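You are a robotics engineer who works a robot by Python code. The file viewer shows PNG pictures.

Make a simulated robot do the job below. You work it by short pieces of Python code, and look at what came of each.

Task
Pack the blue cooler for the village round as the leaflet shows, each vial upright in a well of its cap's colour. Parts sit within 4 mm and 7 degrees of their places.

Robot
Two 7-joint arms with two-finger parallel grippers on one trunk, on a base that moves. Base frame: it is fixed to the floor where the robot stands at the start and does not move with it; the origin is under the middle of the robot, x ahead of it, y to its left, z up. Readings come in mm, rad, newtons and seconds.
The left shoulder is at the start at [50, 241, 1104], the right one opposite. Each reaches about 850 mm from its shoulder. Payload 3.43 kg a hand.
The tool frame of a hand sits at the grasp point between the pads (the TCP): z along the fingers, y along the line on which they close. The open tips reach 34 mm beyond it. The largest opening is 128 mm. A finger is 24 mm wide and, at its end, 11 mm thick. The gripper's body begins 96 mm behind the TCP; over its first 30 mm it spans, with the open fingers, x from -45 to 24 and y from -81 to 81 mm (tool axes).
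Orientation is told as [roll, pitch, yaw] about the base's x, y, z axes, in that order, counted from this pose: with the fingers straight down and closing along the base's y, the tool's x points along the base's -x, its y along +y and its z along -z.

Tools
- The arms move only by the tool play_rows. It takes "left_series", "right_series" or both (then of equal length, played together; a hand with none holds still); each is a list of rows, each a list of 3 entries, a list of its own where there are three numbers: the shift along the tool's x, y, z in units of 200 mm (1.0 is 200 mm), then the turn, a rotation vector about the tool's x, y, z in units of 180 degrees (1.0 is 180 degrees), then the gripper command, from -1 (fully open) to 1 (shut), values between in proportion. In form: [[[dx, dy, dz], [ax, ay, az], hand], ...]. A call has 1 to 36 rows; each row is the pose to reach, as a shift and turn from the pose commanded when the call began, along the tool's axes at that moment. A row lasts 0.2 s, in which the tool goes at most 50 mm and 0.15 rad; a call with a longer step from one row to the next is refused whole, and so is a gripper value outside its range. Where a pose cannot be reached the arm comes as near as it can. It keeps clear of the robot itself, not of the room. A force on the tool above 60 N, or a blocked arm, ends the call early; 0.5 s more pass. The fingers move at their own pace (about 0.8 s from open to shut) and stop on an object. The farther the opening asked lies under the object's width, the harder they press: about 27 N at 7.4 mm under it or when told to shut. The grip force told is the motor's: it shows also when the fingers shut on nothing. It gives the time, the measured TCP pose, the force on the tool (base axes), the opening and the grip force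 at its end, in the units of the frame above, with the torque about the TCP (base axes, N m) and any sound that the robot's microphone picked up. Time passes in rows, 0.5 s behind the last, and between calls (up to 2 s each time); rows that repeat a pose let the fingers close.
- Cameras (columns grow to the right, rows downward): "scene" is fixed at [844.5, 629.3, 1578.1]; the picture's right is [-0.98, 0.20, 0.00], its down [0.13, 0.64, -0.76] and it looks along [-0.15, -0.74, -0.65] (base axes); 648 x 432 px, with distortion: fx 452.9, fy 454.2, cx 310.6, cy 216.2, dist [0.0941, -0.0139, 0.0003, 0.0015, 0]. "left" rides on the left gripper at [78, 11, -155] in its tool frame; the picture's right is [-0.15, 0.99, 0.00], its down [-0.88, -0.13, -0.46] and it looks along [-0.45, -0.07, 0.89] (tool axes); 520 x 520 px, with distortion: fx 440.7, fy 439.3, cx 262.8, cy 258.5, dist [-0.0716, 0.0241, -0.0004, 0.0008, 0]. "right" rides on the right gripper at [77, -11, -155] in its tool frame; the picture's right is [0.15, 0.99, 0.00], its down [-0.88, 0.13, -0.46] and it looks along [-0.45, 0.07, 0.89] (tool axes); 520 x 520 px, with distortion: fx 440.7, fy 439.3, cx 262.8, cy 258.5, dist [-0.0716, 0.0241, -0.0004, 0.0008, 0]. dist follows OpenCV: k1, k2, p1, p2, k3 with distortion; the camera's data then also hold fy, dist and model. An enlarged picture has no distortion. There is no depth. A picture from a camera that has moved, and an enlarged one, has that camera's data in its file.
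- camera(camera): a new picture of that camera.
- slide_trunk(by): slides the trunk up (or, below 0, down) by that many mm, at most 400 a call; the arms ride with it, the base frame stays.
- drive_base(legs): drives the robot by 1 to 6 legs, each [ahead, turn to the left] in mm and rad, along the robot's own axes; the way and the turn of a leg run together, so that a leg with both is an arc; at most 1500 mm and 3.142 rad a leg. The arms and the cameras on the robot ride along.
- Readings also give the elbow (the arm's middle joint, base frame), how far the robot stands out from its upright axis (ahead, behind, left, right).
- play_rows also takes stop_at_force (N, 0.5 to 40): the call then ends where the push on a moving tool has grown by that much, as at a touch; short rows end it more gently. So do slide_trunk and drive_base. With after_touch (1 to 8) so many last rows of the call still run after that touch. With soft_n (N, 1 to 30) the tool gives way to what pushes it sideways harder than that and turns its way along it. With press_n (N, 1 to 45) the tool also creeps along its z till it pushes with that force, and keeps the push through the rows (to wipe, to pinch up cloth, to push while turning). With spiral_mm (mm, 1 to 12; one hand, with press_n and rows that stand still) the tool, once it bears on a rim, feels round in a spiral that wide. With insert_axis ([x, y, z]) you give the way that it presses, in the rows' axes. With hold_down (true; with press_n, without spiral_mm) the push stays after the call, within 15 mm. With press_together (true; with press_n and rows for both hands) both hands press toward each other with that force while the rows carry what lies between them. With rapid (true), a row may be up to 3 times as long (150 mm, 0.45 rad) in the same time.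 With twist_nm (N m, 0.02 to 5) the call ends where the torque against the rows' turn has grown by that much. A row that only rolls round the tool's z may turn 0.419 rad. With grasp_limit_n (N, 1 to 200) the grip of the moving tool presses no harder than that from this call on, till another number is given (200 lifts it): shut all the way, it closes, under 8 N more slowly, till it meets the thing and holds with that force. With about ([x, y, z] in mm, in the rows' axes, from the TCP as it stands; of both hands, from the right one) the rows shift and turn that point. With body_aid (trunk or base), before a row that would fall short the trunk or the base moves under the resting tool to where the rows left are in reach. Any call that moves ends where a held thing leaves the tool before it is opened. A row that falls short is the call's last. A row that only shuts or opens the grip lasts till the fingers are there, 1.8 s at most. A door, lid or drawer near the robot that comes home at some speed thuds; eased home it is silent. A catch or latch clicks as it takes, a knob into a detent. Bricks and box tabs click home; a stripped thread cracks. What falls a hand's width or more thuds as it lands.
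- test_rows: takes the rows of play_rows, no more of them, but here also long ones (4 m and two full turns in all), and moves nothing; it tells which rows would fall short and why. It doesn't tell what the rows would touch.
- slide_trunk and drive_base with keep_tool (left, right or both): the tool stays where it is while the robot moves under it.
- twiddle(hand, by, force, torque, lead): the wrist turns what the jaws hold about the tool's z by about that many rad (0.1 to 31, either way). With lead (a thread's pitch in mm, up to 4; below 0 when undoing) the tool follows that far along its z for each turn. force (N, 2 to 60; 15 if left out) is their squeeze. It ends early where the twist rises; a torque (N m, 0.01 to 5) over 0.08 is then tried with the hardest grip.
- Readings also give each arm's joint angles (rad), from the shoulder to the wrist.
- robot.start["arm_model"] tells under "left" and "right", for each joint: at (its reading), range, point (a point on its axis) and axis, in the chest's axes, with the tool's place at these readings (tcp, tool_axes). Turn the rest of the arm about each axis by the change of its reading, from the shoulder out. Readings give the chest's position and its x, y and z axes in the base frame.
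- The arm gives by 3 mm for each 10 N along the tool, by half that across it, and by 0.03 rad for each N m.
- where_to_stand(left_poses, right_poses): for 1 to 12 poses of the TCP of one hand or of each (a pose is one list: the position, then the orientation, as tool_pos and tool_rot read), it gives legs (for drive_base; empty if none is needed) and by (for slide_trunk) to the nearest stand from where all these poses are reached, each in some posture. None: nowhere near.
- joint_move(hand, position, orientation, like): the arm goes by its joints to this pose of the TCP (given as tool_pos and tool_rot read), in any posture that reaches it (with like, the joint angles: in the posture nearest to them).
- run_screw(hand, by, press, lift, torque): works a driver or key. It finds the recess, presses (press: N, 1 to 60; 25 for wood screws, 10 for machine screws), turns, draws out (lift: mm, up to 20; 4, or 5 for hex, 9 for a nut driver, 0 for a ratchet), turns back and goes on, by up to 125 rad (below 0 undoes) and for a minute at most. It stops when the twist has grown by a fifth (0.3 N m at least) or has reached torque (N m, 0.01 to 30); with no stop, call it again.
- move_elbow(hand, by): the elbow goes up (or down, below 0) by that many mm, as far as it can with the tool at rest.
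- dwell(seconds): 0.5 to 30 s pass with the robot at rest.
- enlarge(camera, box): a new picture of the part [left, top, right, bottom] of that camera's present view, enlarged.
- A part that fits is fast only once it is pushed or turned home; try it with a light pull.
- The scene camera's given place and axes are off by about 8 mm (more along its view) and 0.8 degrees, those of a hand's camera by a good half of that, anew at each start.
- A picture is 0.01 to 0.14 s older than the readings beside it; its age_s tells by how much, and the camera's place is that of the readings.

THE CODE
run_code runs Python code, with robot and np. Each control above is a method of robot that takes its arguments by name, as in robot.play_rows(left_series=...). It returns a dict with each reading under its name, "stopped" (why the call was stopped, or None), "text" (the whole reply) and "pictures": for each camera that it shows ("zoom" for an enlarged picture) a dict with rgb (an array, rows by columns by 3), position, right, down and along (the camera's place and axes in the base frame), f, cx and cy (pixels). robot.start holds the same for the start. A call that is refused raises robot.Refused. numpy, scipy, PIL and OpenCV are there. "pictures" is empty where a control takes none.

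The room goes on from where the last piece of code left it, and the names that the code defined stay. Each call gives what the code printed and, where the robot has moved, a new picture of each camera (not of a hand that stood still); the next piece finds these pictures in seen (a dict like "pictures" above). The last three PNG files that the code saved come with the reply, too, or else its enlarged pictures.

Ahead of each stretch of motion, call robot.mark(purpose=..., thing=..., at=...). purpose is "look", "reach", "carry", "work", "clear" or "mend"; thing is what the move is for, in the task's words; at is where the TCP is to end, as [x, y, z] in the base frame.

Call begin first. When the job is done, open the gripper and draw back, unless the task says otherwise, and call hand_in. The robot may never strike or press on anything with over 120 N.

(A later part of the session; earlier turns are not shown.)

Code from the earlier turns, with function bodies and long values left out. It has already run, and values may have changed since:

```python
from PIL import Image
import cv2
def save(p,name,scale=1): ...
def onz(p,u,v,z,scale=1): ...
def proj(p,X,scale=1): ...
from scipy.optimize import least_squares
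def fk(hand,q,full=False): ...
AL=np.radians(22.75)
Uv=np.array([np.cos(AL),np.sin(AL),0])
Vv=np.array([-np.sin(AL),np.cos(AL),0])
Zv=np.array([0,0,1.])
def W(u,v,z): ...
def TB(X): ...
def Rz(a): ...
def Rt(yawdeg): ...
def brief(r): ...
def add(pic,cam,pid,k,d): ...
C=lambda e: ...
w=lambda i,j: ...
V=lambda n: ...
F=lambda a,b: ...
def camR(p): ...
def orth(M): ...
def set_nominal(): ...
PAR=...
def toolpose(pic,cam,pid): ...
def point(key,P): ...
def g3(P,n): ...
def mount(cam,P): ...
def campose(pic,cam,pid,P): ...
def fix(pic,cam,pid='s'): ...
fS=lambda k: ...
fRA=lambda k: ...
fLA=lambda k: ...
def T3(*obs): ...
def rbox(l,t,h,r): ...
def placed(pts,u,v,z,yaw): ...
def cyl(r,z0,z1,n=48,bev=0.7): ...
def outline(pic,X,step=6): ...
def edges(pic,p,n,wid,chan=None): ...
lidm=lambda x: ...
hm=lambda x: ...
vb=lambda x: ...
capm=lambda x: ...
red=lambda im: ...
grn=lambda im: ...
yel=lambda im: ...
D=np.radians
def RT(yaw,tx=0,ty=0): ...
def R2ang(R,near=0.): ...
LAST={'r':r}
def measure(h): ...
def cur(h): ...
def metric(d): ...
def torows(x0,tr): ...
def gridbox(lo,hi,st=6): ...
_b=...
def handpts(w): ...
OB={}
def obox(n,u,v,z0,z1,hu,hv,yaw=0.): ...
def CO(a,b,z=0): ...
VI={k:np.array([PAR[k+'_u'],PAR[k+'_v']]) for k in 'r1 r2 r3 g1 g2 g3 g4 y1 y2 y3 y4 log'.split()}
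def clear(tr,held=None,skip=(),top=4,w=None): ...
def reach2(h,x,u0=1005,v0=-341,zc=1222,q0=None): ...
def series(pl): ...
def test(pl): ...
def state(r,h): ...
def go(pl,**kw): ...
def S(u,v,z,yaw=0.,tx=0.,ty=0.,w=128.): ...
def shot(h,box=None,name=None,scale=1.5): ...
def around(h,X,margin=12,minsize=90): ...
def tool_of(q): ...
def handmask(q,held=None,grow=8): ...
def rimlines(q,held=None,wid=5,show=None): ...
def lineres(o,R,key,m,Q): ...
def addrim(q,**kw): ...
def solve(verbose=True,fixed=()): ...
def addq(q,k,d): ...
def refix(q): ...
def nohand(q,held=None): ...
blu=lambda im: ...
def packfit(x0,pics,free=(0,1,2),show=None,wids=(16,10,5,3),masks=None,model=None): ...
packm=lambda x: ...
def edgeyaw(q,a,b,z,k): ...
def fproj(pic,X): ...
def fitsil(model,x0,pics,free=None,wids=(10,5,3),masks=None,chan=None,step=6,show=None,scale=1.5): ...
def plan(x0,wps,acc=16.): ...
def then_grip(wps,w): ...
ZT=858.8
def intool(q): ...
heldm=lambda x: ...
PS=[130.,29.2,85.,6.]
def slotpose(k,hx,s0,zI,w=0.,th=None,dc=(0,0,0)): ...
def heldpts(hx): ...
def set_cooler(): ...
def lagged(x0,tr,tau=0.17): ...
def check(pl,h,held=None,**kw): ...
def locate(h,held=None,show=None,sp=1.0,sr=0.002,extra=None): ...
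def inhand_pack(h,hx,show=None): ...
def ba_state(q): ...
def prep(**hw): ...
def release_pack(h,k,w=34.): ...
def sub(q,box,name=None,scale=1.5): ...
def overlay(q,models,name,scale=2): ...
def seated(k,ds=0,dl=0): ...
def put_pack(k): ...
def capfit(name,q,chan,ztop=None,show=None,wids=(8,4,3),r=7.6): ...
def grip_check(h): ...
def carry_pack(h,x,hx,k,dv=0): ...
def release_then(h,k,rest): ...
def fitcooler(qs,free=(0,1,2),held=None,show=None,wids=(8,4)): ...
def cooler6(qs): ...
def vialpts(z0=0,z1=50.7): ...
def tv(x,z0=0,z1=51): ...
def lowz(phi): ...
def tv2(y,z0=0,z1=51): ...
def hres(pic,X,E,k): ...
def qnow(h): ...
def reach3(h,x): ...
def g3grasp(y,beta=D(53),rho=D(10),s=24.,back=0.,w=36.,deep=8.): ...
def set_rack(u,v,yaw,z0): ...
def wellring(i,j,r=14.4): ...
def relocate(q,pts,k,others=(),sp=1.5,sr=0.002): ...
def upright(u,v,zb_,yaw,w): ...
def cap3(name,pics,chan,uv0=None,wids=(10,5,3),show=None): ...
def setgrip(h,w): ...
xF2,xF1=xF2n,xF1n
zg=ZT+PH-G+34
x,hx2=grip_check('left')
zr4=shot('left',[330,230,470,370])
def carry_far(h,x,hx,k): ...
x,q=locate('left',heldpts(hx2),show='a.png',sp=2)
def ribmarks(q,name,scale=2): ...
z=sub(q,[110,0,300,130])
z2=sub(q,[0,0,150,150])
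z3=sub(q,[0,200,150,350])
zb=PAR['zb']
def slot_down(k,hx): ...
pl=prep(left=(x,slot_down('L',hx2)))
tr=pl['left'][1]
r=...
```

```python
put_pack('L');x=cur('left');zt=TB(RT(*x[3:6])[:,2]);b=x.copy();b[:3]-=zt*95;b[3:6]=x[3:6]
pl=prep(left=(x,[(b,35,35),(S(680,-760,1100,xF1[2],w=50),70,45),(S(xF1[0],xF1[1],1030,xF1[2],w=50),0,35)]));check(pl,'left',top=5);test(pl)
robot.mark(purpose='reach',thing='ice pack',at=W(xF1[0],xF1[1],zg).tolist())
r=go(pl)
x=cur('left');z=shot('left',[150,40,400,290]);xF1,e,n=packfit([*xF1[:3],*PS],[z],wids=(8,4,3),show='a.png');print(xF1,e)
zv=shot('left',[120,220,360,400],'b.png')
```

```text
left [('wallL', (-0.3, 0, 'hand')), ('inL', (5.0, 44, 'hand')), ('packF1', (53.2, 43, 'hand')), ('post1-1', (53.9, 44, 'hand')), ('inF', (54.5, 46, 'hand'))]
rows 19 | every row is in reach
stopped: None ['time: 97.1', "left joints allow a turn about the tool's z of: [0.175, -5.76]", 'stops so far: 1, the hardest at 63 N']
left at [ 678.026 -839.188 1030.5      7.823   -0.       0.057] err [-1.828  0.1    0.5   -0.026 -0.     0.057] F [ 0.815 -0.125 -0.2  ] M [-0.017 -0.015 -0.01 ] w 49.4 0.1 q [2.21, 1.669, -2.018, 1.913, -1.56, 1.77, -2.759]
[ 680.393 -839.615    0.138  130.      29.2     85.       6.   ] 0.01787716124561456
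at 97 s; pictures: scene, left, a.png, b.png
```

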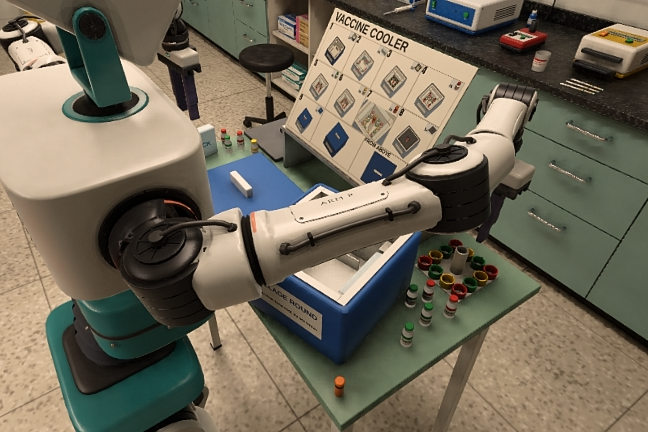

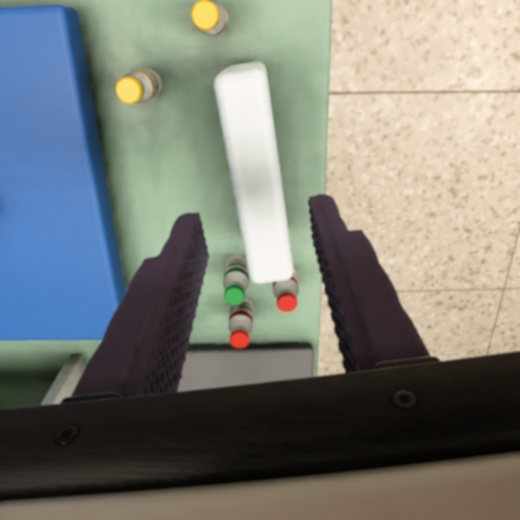

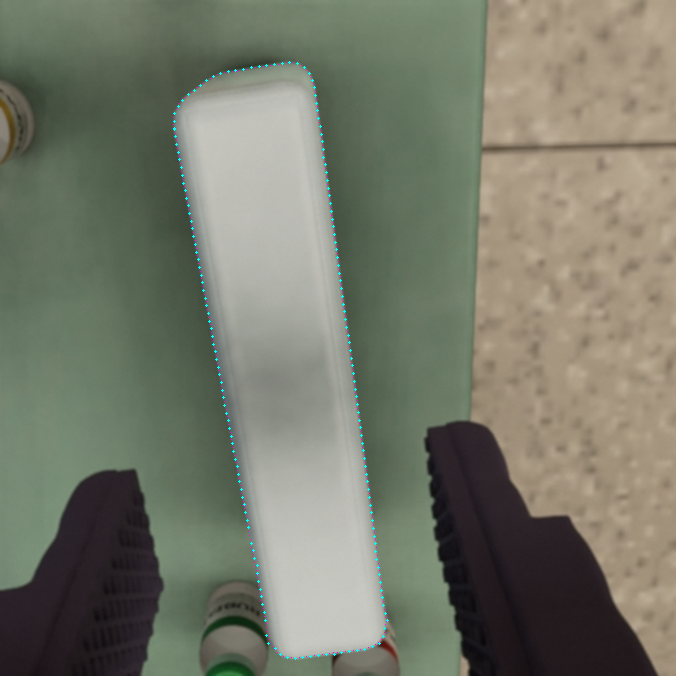

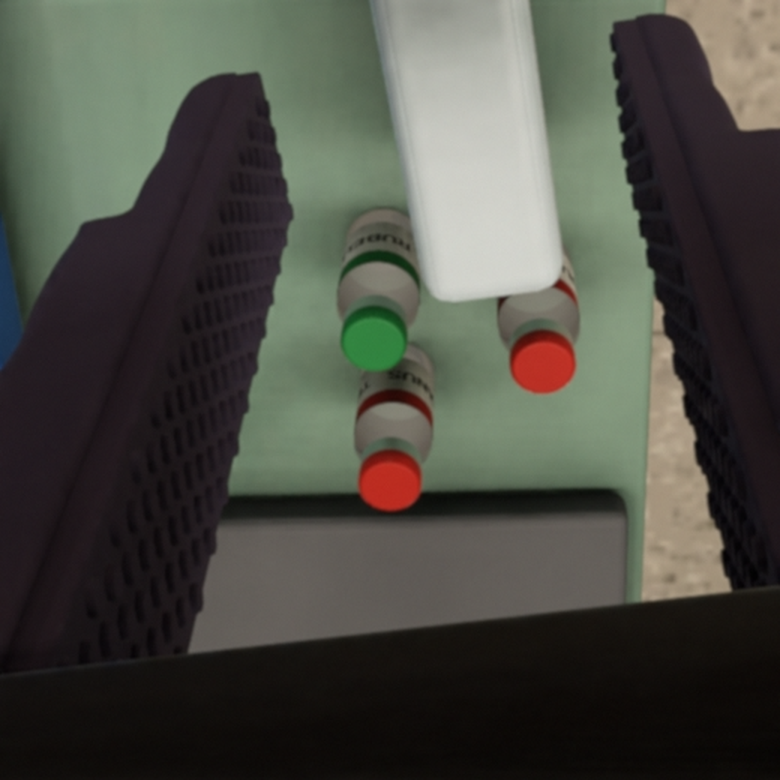

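```python
CH=dict(r=red,g=grn,y=yel,l=red)
def seevial(h,k,base=None,show=None,wids=(14,7,3),**kw):
    X=W(*VI[k],905)[None];box=around(h,X,minsize=90);z=shot(h,box) if base is None else sub(base,box)
    x_,e,n=capfit(k,z,CH[k[0]],wids=wids,show=show,**kw);return x_,round(e,2),n
for k in('r3','r4','g4','y1','y2'):
    x_,e,n=seevial('left',k);print(k,VI[k],x_,e,n)
    if abs(x_[2]-7.6)<0.4 and e<0.8: VI[k]=x_[:2];obox(k,*VI[k],ZT,909.5,10,10)
pl=prep(left=(x,then_grip([(S(xF1[0],xF1[1],zg+30,xF1[2],w=50),15,30),(S(xF1[0],xF1[1],zg+8,xF1[2],w=50),0,25),(S(xF1[0],xF1[1],zg+0.5,xF1[2],w=50),0,6)],0)))
r=go(pl)
x,hx1=grip_check('left');del OB['packF1']
pl=carry_far('left',x,hx1,'B');check(pl,'left',heldpts(hx1),w=28.4,skip=['table'],top=6);test(pl)
```

```text
r3 [ 580.111 -859.963] [ 579.481 -860.276    7.728] 0.25 125
r4 [ 546.135 -822.67 ] [ 545.681 -823.246    7.789] 0.24 119
g4 [ 588.228 -818.283] [ 586.365 -820.918    7.692] 0.3 126
y1 [ 772.697 -811.286] [ 772.676 -811.209    7.77 ] 0.21 160
y2 [ 732.663 -762.356] [ 732.621 -762.282    7.723] 0.26 161
stopped: None ['time: 99.3', "left joints allow a turn about the tool's z of: [0.175, -5.76]", 'stops so far: 1, the hardest at 63 N']
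left at [ 680.204 -838.909  964.7      7.823    0.      -0.057] err [-0.189  0.706  0.4   -0.067  0.    -0.057] F [-0.146  0.17   0.1  ] M [ 0.028 -0.012 -0.02 ] w 28.6 26.9 q [2.115, 1.696, -2.131, 1.934, -1.637, 1.576, -2.763]
[ 680.775 -839.238  965.488    0.136    0.      -0.       0.   ] 64.18836990931231 [-0.44   0.017 62.953  0.     0.    -0.002] 0.24178490404958097 115
left [('wallB', (7.9, 47, 'held')), ('inR', (15.0, 47, 'held')), ('inL', (15.0, 47, 'held')), ('post-11', (15.9, 42, 'held')), ('post-1-1', (15.9, 42, 'held')), ('g4', (17.6, 5, 'held'))]
rows 21 | every row is in reach
at 99 s; pictures: scene, left, b.png
```

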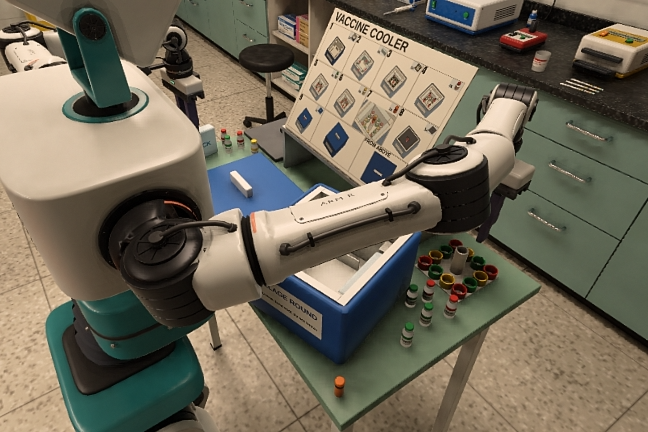

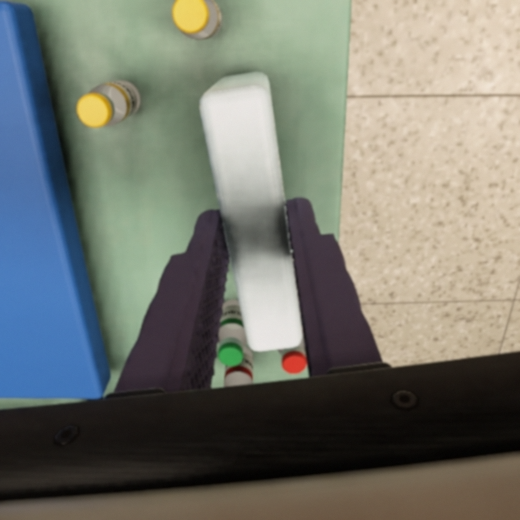

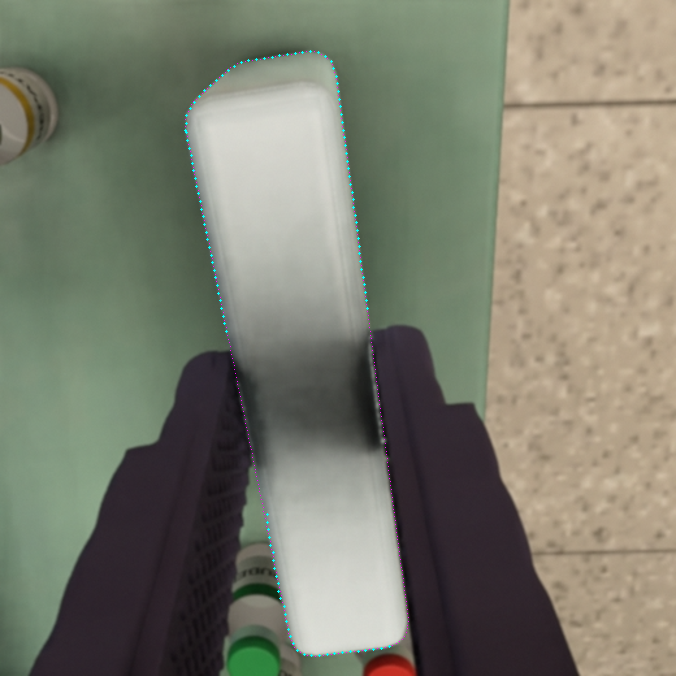

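```python
def armpts(h,r=None):
    r=r or LAST['r'];q_=np.array(r[h+'_joint angles']);P,R,pts,ax=fk(h,q_,True);Rc=np.array(r['chest axes']).T
    return TB(pts@Rc.T+np.array(r['chest position']))
def armgap(h,tr):
    o='left' if h=='right' else 'right';pts=armpts(o);best=1e9;xo=state(LAST['r'],o)
    segs=[(pts[1],pts[3],65),(pts[3],pts[5],55),(pts[5],xo[:3]+0.6*(pts[5]-xo[:3]),95),(pts[5],xo[:3],40)]
    for x_ in tr:
        P=TB(_b@RT(*x_[3:6]).T)+x_[:3]
        for a,b,rad in segs:
            t=np.clip((P-a)@(b-a)/((b-a)@(b-a)),0,1);best=min(best,(np.linalg.norm(P-a-t[:,None]*(b-a),axis=1)-rad).min())
    return round(best)
print('gap to right arm',armgap('left',pl['left'][1]))
if armgap('left',pl['left'][1])>15:
    robot.mark(purpose='carry',thing='ice pack',at=W(*slotpose('B',hx1,1,899)[:3]).tolist())
    r=go(pl)
    x,q=locate('left',heldpts(hx1),show='a.png',sp=2)
    z=shot('left',[115,50,425,360]);overlay(intool(z),[heldm(np.r_[hx1,PS])],'b.png',1.6);ribmarks(q,'c.png')
```

```text
gap to right arm 27
stopped: None ['time: 103.9', "left joints allow a turn about the tool's z of: [3.142, -0.873]", 'stops so far: 1, the hardest at 63 N']
left at [ 593.32  -249.125 1088.4    106.866   10.542   -0.23 ] err [-1.617 -0.287 -1.933 -0.224 -0.158 -0.209] F [ 0.131  0.054 -2.9  ] M [ 0.027 -0.065  0.   ] w 28.6 27.2 q [2.229, -0.169, -1.951, 1.44, -1.012, 1.278, 0.124]
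locate left lines 3 rms 0.27 shift [ 0.6  0.1 -0.3] [-0.01 -0.    0.  ] -> [ 594.1 -248.4 1087.7]
at 104 s; pictures: scene, left, a.png, b.png, c.png
```

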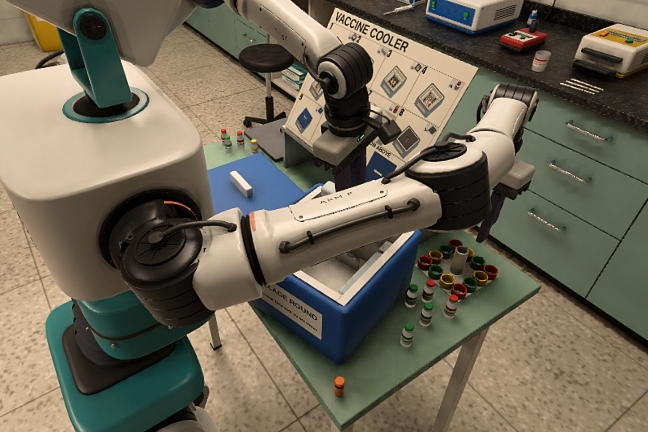

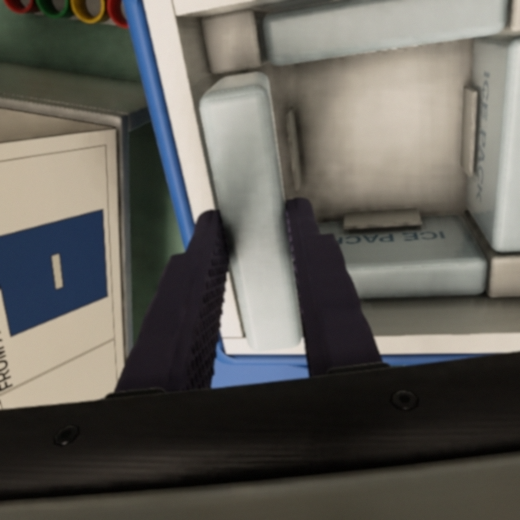

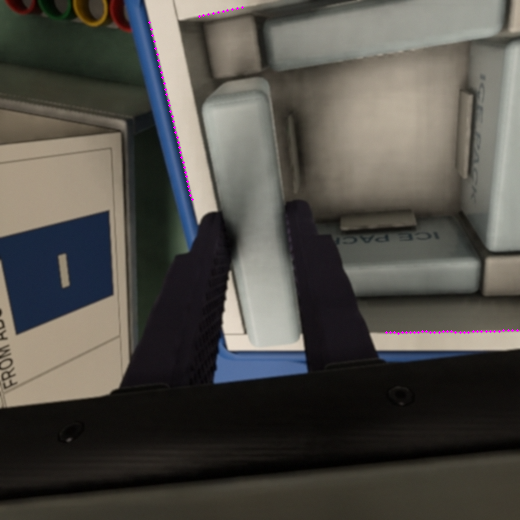

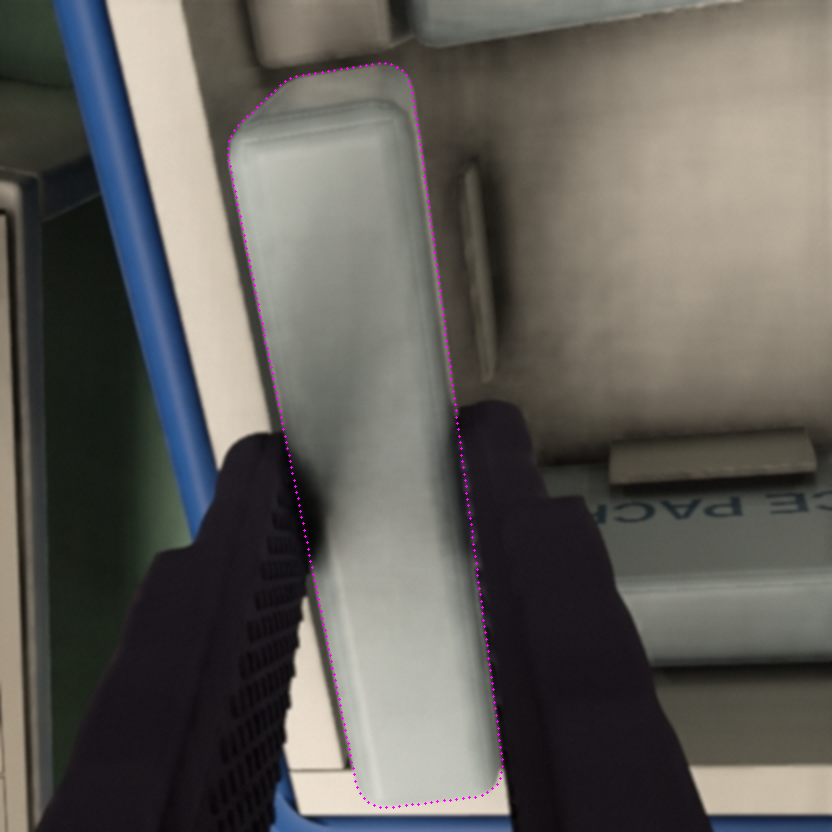

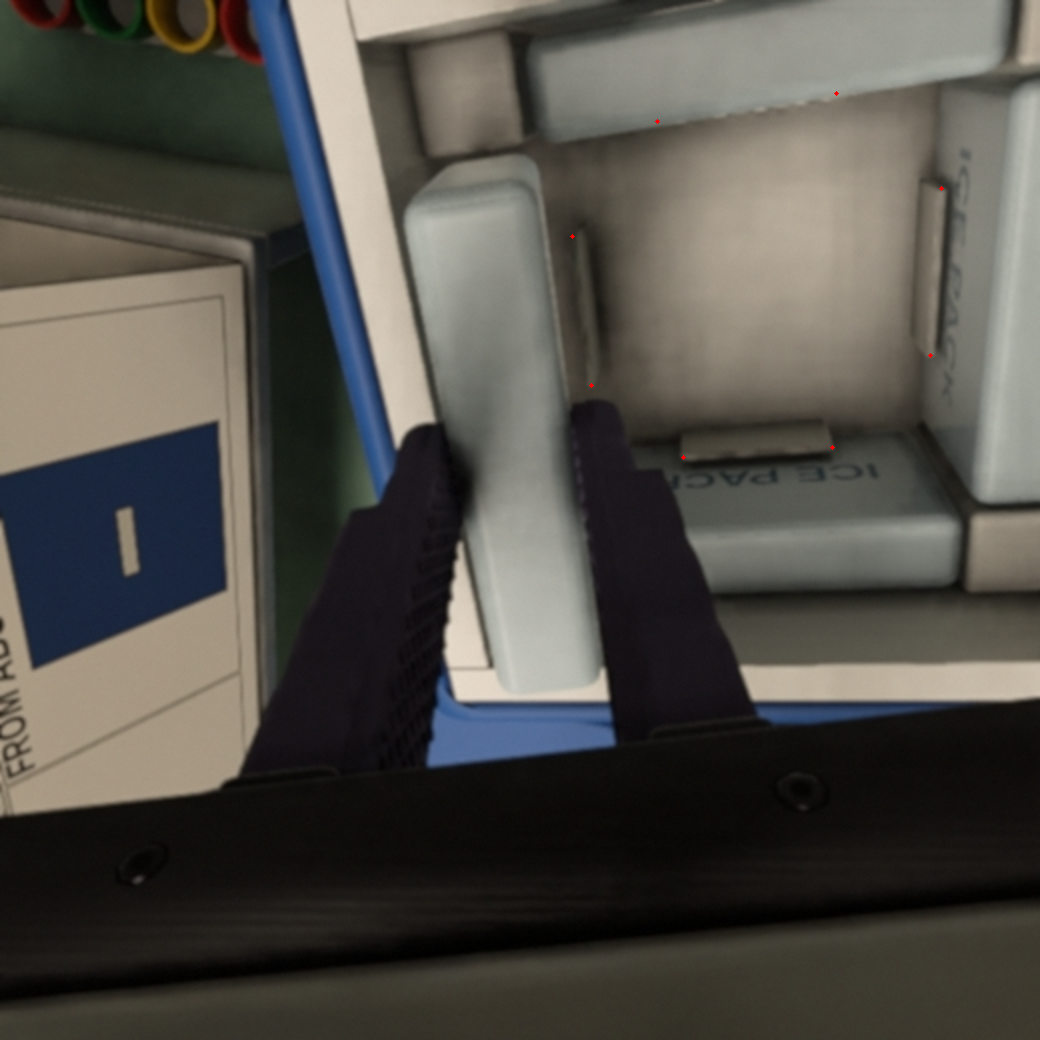

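```python
za=sub(q,[160,0,380,220]);ribmarks(za,'a.png')
zb_=sub(q,[320,60,520,360]);ribmarks(zb_,'b.png')
overlay(za,[seated('R'),placed(rbox(31,31,0.1,0.04),*CO(-82.8,82.8)[:2],PAR['zp'],PAR['cyaw'])],'c.png')
```

```text
at 104 s; pictures: a.png, b.png, c.png
```

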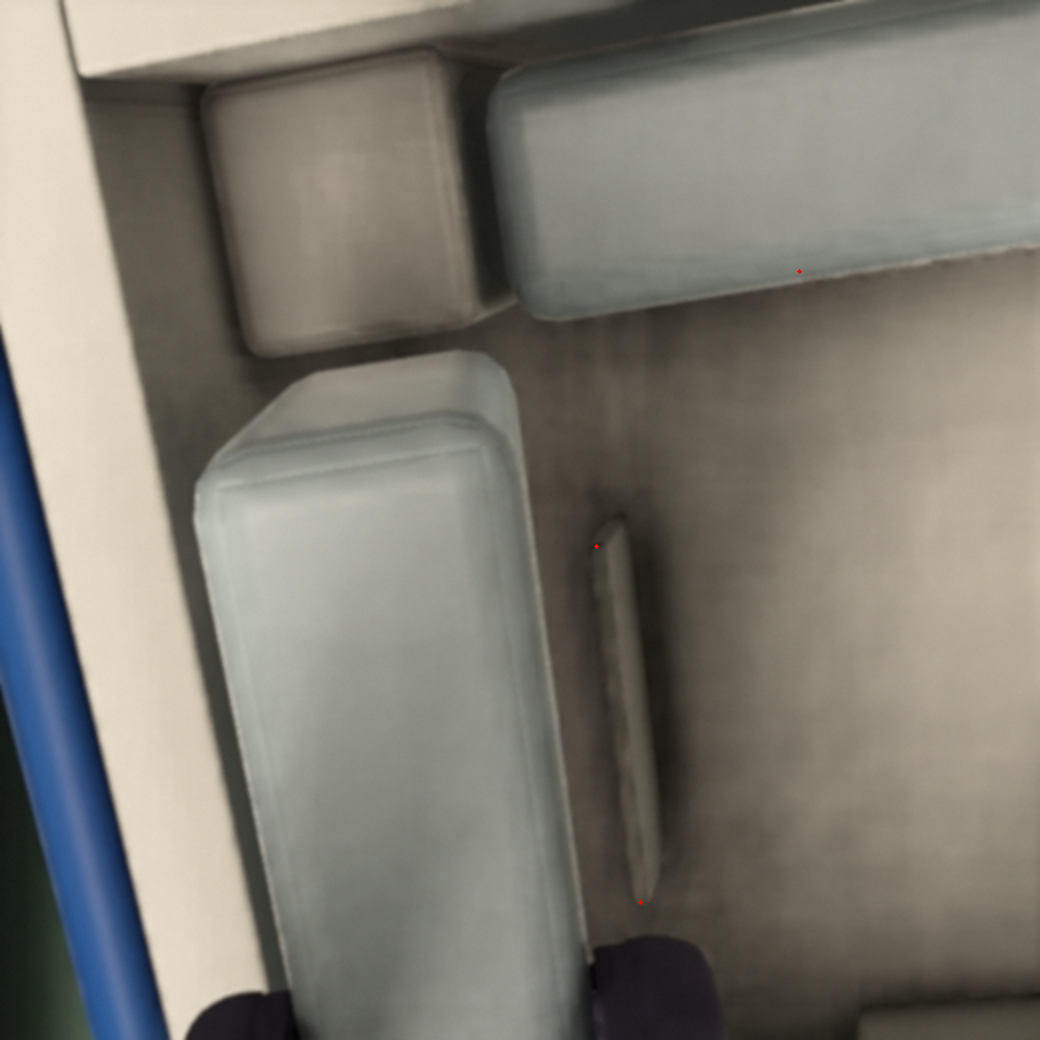

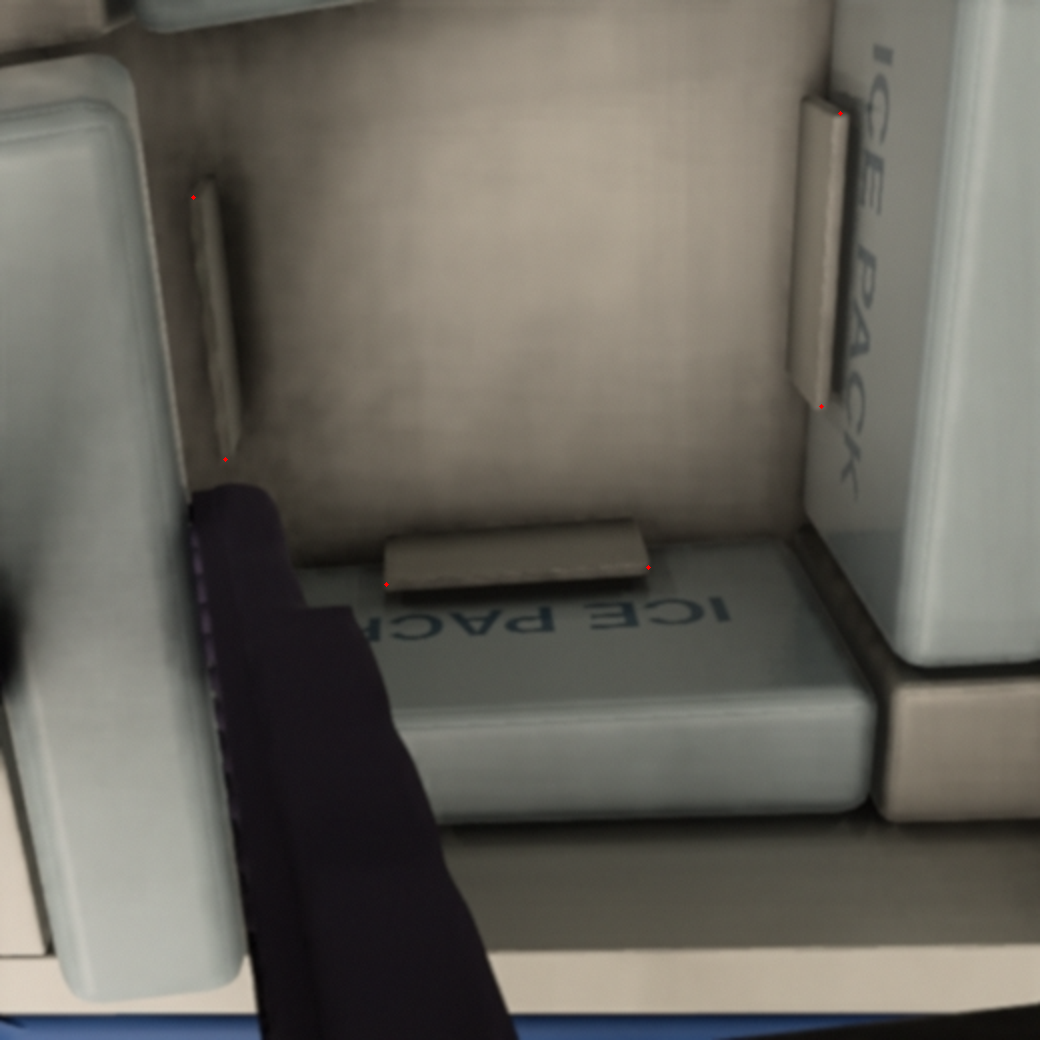

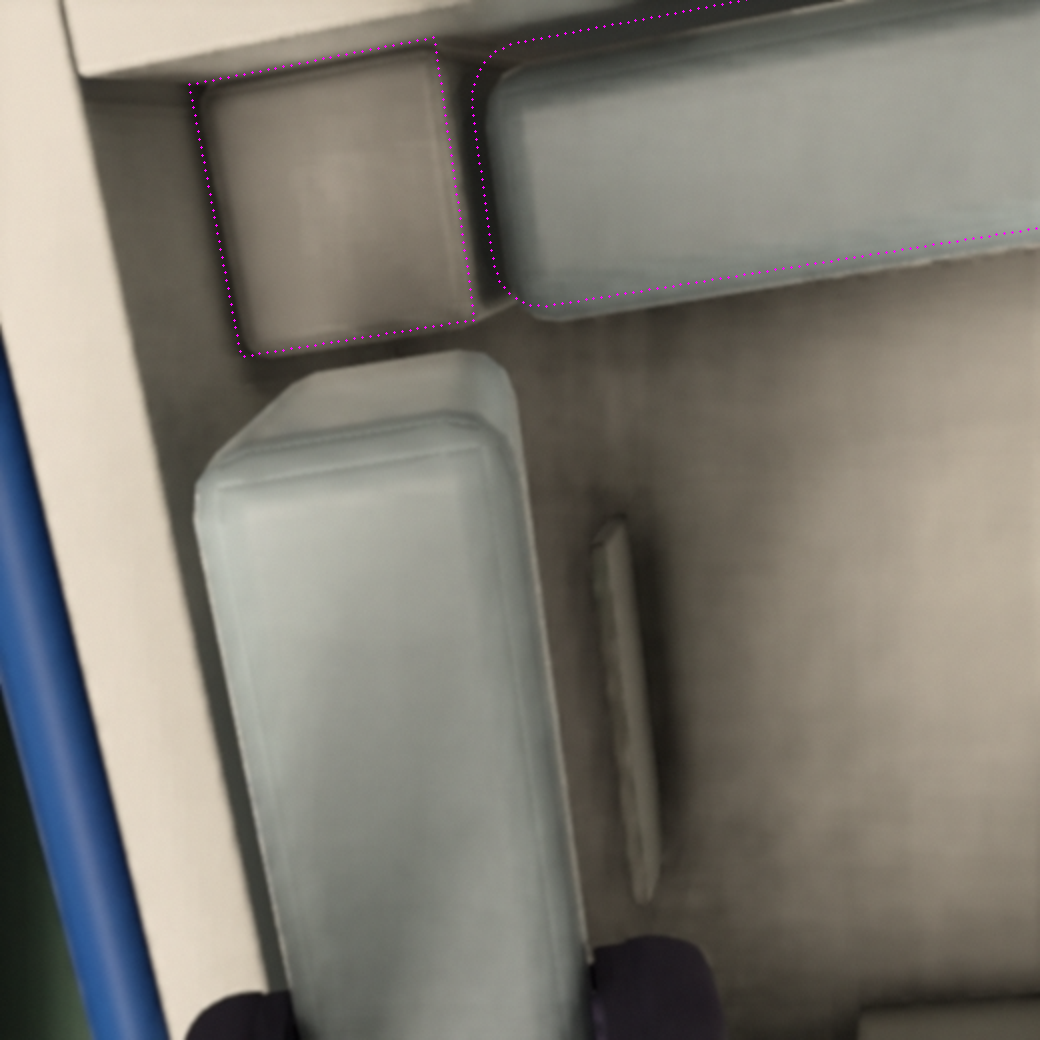

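```python
dc=CO(0,-1.0)-CO(0,0)
wps=[(np.r_[a_[:3]+dc,a_[3:]],b_,c_) for a_,b_,c_ in slot_down('B',hx1)]
pl=prep(left=(x,wps));tr=pl['left'][1];print(clear(tr,heldpts(hx1),w=28.4,top=6),armgap('left',tr))
r=go(pl,stop_at_force=5)
if r['stopped'] is None: r=setgrip('left',34)
```

```text
[('wallB', (0.7, 9, 'held')), ('post-1-1', (1.0, 9, 'held')), ('ribB', (1.4, 8, 'held')), ('inL', (1.9, 9, 'held')), ('post-11', (3.0, 1, 'held')), ('inR', (3.9, 1, 'held'))] 27
stopped: None ['time: 107.6', "left joints allow a turn about the tool's z of: [3.316, -0.349]", 'stops so far: 1, the hardest at 63 N']
left at [ 588.814 -252.115 1004.9    107.391   11.23    -0.115] err [ 0.458 -0.192 -0.542  0.302  0.53  -0.094] F [-1.544  0.973 -3.7  ] M [-0.004  0.067 -0.05 ] w 28.6 26.9 q [2.126, -0.227, -2.086, 1.492, -1.11, 1.105, 0.211]
grip 108.3 None 33.6 0.1 F [-0.131 -0.054 -0.5  ] []
at 108 s; pictures: scene, left
```

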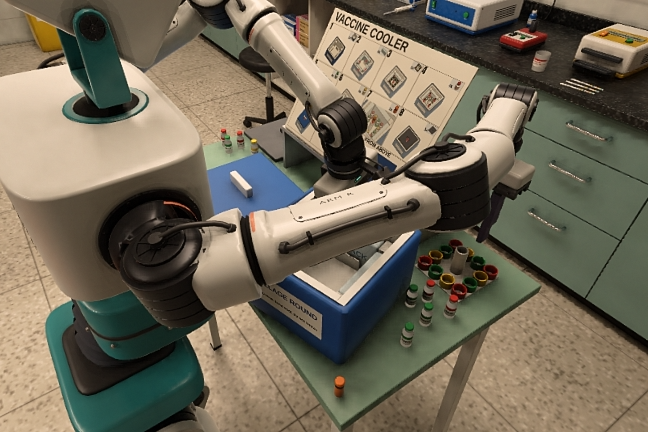

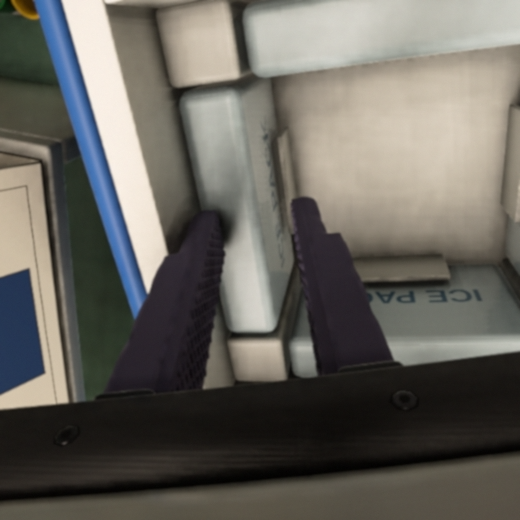

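```python
put_pack('B');x=cur('left')
z=shot('left',[140,0,520,380]);
xq=relocate(z,[(point(C('-ri-rt/2,-L,zb'),PAR),proj(z,point(C('-ri-rt/2,-L,zb'),PAR))[0])],1);overlay(z,[seated(k) for k in 'RLB'],'a.png')
zt=TB(RT(*x[3:6])[:,2]);b=x.copy();b[:3]-=zt*95
ZV=909.5;GV=9.;zgv=ZV-GV+34
pl=prep(left=(x,[(b,35,35),(S(600,-720,1100,D(95),w=34),90,45),(S(*VI['r3'],zgv+50,D(90),w=34),0,40)]));check(pl,'left',top=5);test(pl);print(armgap('left',pl['left'][1]))
robot.mark(purpose='clear',thing='ice pack',at=W(*VI['r3'],zgv+50).tolist())
r=go(pl)
```

```text
relocate [0. 0. 0.] [0. 0. 0.] rms 0.00
left [('wallB', (1.4, 0, 'hand')), ('inB', (6.2, 0, 'hand')), ('r3', (41.6, 45, 'hand')), ('r4', (43.7, 45, 'hand')), ('g4', (44.5, 40, 'hand'))]
rows 20 | every row is in reach
30
stopped: None ['time: 112.8', "left joints allow a turn about the tool's z of: [1.571, -4.363]", 'stops so far: 1, the hardest at 63 N']
left at [ 578.793 -860.686  986.3     90.157    0.      -0.172] err [-0.688 -0.41   1.8    0.157  0.    -0.172] F [0.062 0.408 0.   ] M [-0.028  0.012  0.02 ] w 33.6 0.0 q [1.991, 1.337, -2.091, 1.517, -1.473, 1.468, -1.431]
at 113 s; pictures: scene, left, a.png
```

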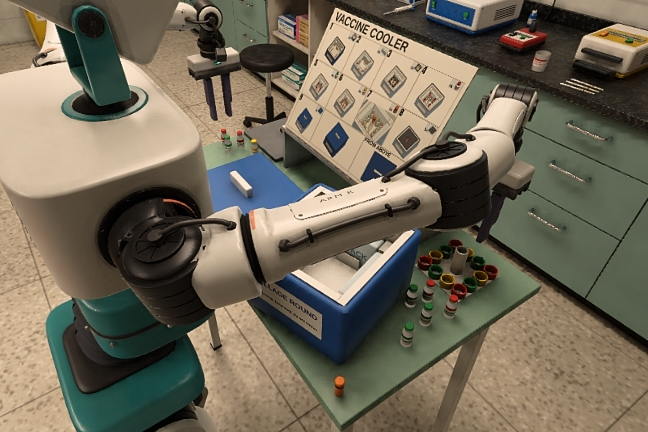

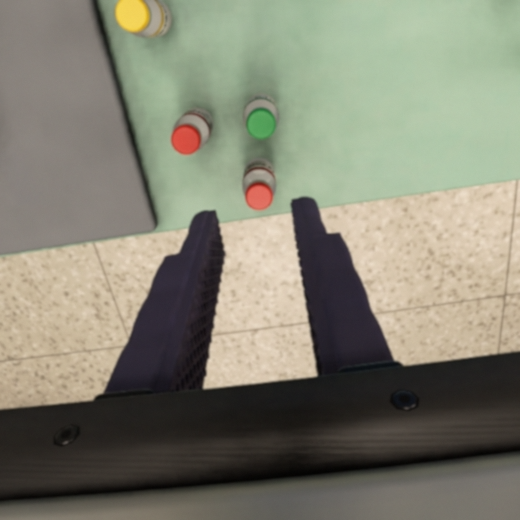

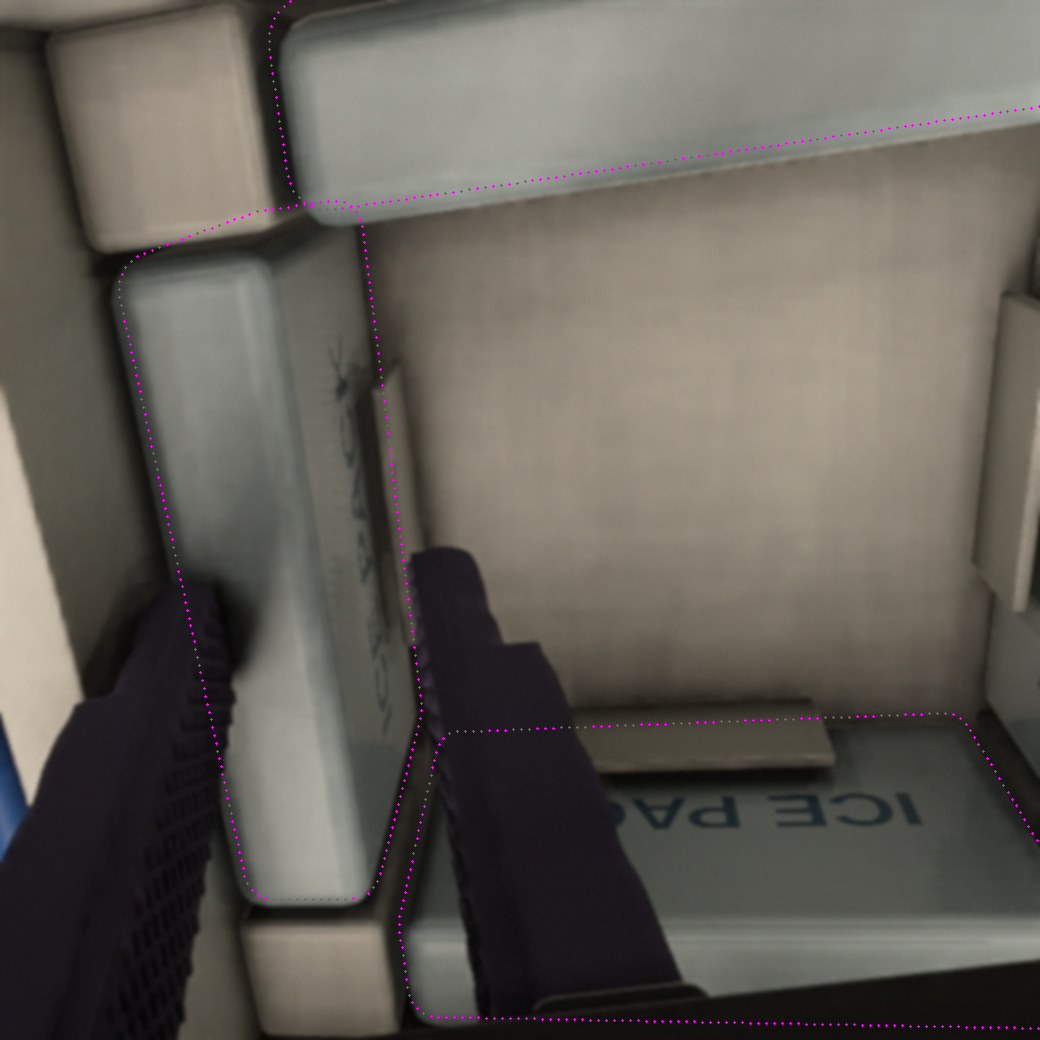

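```python
WELLS={(3,3):'r',(3,-3):'r',(-3,3):'r',(-3,-3):'r',(3,1):'y',(1,-3):'y',(-3,-1):'y',(-1,3):'y',(3,-1):'g',(-1,-3):'g',(-3,1):'g',(1,3):'g'}
RK=dict(u=PAR['ru'],v=PAR['rv'],yaw=PAR['ryaw'],z=ZT)   # z: underside of the plate
HW=20.8;HT=65.1
def RP(a,b,h,K=None):
    K=K or RK;c,s_=np.cos(K['yaw']),np.sin(K['yaw']);return np.array([K['u']+a*c-b*s_,K['v']+a*s_+b*c,K['z']+h])
def Wn(X): X=np.asarray(X);return X[...,:1]*Uv+X[...,1:2]*Vv+X[...,2:]*Zv
def occl(q,solids):
    m=np.zeros(q['rgb'].shape[:2],np.uint8)
    for X in solids:
        c=(X-q['position'])@camR(q)
        if c[:,2].min()<20: continue
        cv2.fillConvexPoly(m,cv2.convexHull(np.clip(fproj(q,X),-2e4,2e4).astype(np.int32)),1)
    return cv2.dilate(m,np.ones((9,9),np.uint8))>0
def ringedges(q,wid,solids=(),held=None,skip=()):
    m=occl(q,list(solids)+[cyl(13.2,RK['z']+3,RK['z']+HT)+Wn(RP(0,0,0))*[1,1,0]]);hm_=handmask(q,held,5) if 'cam' in q else np.zeros_like(m);m|=hm_
    a=np.linspace(0,2*np.pi,36,endpoint=False);dirs=np.c_[np.cos(a),np.sin(a),0*a];out=[];H,Wd=m.shape
    rings=[((i*15.5,j*15.5,HW),CH[c],(14.4,12.5),m) for (i,j),c in WELLS.items() if (i,j) not in skip]
    if 'tube' not in skip: rings.append(((0,0,HT),lambda im:im.mean(2),(13.15,10.3),hm_|occl(q,solids)))
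    for cen,ch,radii,mm in rings:
        c=Wn(RP(*cen))
        for rad,sg in zip(radii,(1,-1)):
            p=fproj(q,c+dirs*rad);n=(fproj(q,c+dirs*(rad+0.1))-p);sc_=np.linalg.norm(n,axis=1,keepdims=True)*10
            tg=np.roll(p,-1,0)-np.roll(p,1,0);n2=np.c_[tg[:,1],-tg[:,0]];n2/=np.linalg.norm(n2,axis=1,keepdims=True);n2*=np.sign((n2*n).sum(1))[:,None]*sg
            pi=np.round(p).astype(int);ins=(pi[:,0]>0)&(pi[:,0]<Wd)&(pi[:,1]>0)&(pi[:,1]<H);ins[ins]&=~mm[pi[ins,1],pi[ins,0]]
            if ins.sum()<4: continue
            e,ok,gm=edges(q,p[ins],n2[ins],max(1.5,wid*sc_.mean()),ch)
            out+=[(*cen,rad,*uv) for uv in e[ok]]
    return np.array(out)
def ringres(q,E,K=None,o=None,R=None):
    K=K or RK;o=q['position'] if o is None else o;R=camR(q) if R is None else R
    d=np.c_[(E[:,4]-q['cx'])/q['f'],(E[:,5]-q['cy'])/q['f'],np.ones(len(E))]@R.T;X=TB(o+d*((K['z']+E[:,2]-o[2])/d[:,2])[:,None])
    c=RP(E[:,0],E[:,1],E[:,2],K).T;return np.linalg.norm(X[:,:2]-c[:,:2],axis=1)-E[:,3]
def showE(q,E,name,scale=1.6):
    im=np.array(Image.fromarray(q['rgb'].astype(np.uint8)).resize((int(q['rgb'].shape[1]*scale),int(q['rgb'].shape[0]*scale)),Image.BICUBIC));rs=ringres(q,E)
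    for a,r_ in zip((E[:,4:]+.5)*scale-.5,rs): cv2.circle(im,(int(round(a[0])),int(round(a[1]))),1,(0,255,255) if abs(r_)<0.4 else (255,0,255),-1)
    Image.fromarray(im).save(name)
def fitrack(q,free=('u','v','yaw','z'),wids=(2.5,1.2,0.7),show=None,**kw):
    for wid in wids:
        E=ringedges(q,wid,**kw)
        f=least_squares(lambda y:ringres(q,E,dict(RK,**dict(zip(free,y)))),[RK[k] for k in free],loss='cauchy',f_scale=max(0.2,wid/4),x_scale='jac');RK.update(zip(free,f.x))
    print('rack',{k:round(float(v),4 if k=='yaw' else 2) for k,v in RK.items()},len(E),'med %.2f'%np.median(np.abs(f.fun)))
    if show: showE(q,E,show)
x=cur('right');q=shot('right',[150,35,385,270]);fitrack(q,show='a.png')
pts=[TB(onz(q,*uv,RK['z']+3,1)) for uv in []]
overlay(q,[placed(rbox(122,122,3,0.5),RK['u'],RK['v'],RK['z']+1.5,RK['yaw'])],'b.png');print(x)
```

```text
rack {'u': 389.25, 'v': -127.89, 'yaw': 0.0125, 'z': 858.74} 551 med 0.20
[ 389.171 -126.06  1008.835   -3.002    0.003   -0.001   44.   ]
at 113 s; pictures: a.png, b.png
```

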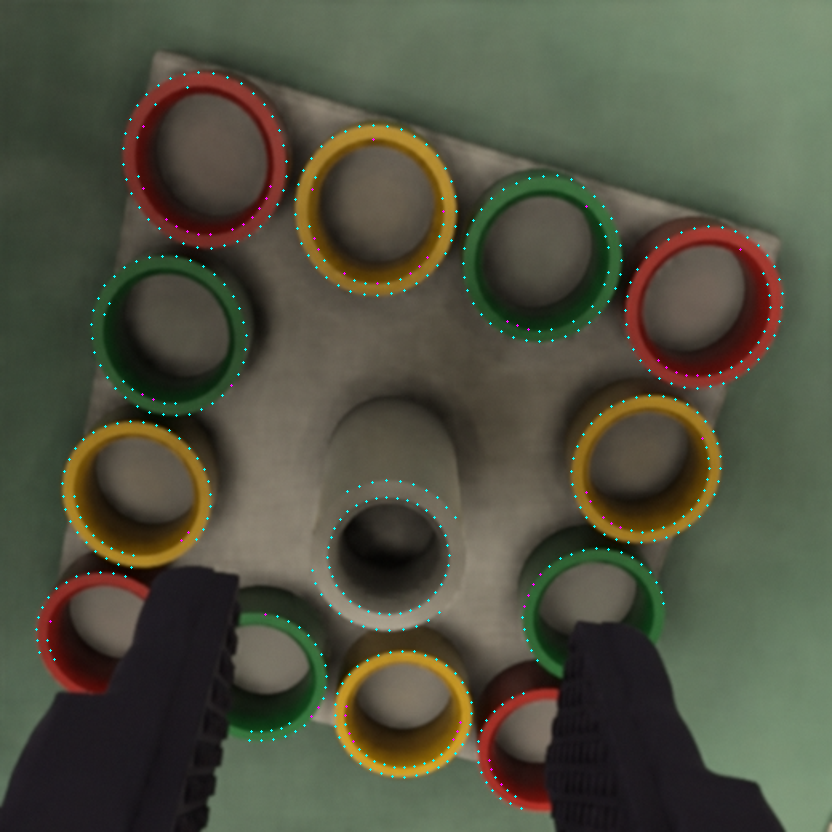

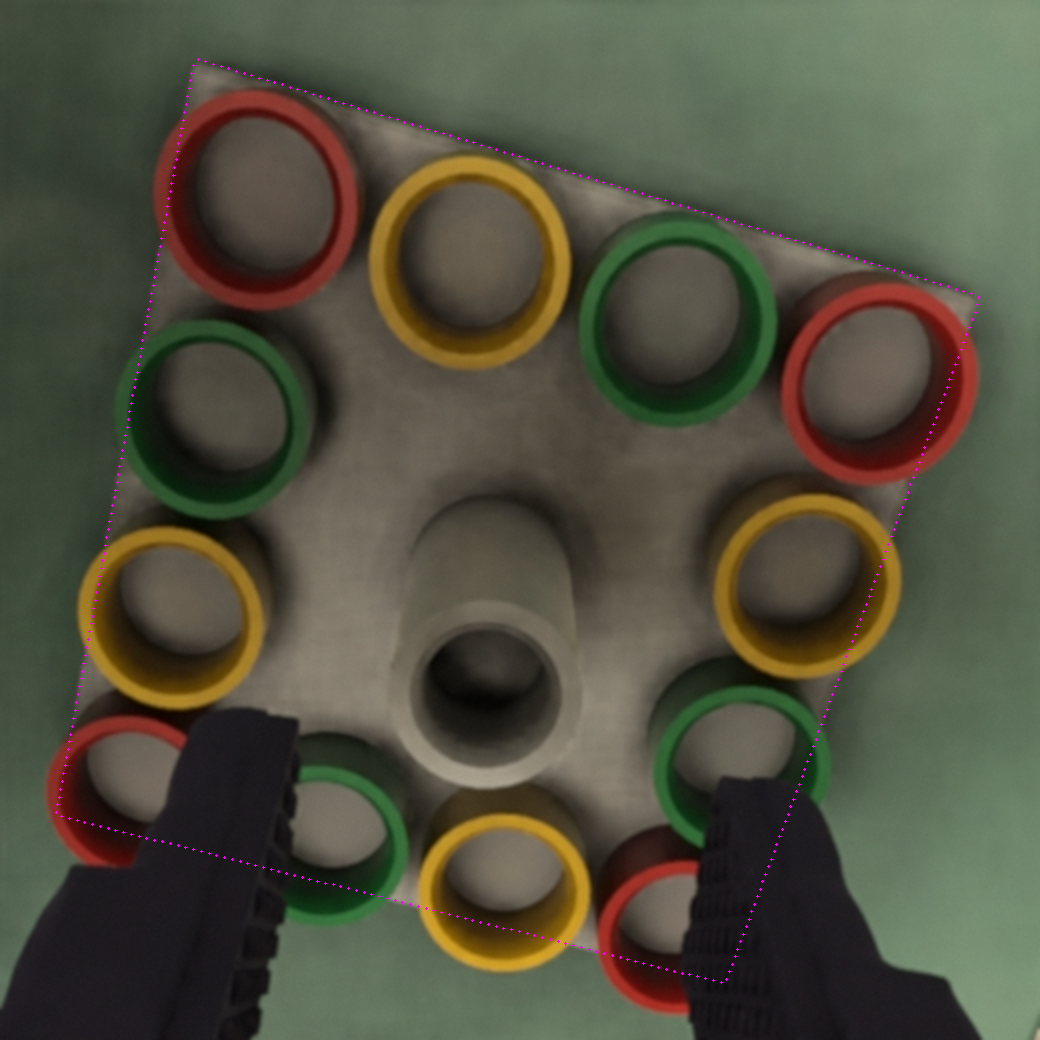

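```python
set_rack(RK['u'],RK['v'],RK['yaw'],ZT);zgr=ZT+HT-28+34;yw=D(-172)
robot.mark(purpose='reach',thing='vial rack',at=W(RK['u'],RK['v'],zgr).tolist())
pl=prep(right=(x,then_grip([(S(RK['u'],RK['v'],zgr+45,yw,w=44),15,30),(S(RK['u'],RK['v'],zgr+8,yw,w=44),0,25),(S(RK['u'],RK['v'],zgr,yw,w=44),0,6)],0)));print(clear(pl['right'][1][:-1]))
r=go(pl)
x=cur('right');q=shot('right',[120,20,420,320]);fitrack(q,show='a.png',skip=['tube'])
def rack_in_tool(q):
    p,R=tool_of(q);return R.T@(Wn(RP(0,0,0))-p),R.T@Rz(AL+RK['yaw'])
rt_,rR=rack_in_tool(q);print(x,rt_,rR)
```

```text
[('tube', (7.5, 5, 'hand')), ('well-1-3', (16.3, 5, 'hand')), ('well-13', (16.3, 5, 'hand')), ('well1-3', (16.3, 5, 'hand'))]
stopped: None ['time: 115.1', "right joints allow a turn about the tool's z of: [2.793, -3.316]", 'stops so far: 1, the hardest at 63 N']
right at [ 389.784 -126.039  930.    -172.154   -0.115    0.286] err [ 0.533  1.849  0.1   -0.154 -0.115  0.286] F [ 0.36  -0.693  0.   ] M [ 0.028 -0.012 -0.01 ] w 25.1 27.0 q [1.648, 0.38, -1.988, 0.915, -1.274, 1.309, 0.354]
rack {'u': 390.04, 'v': -126.61, 'yaw': 0.01, 'z': 858.48} 434 med 0.17
[ 390.636 -126.557  929.429   -3.005   -0.002    0.005    0.   ] [ 0.262 -0.1   70.952] [[-0.992 -0.126  0.005]
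 [-0.126  0.992  0.002]
 [-0.005  0.001 -1.   ]]
at 115 s; pictures: scene, right, a.png
```

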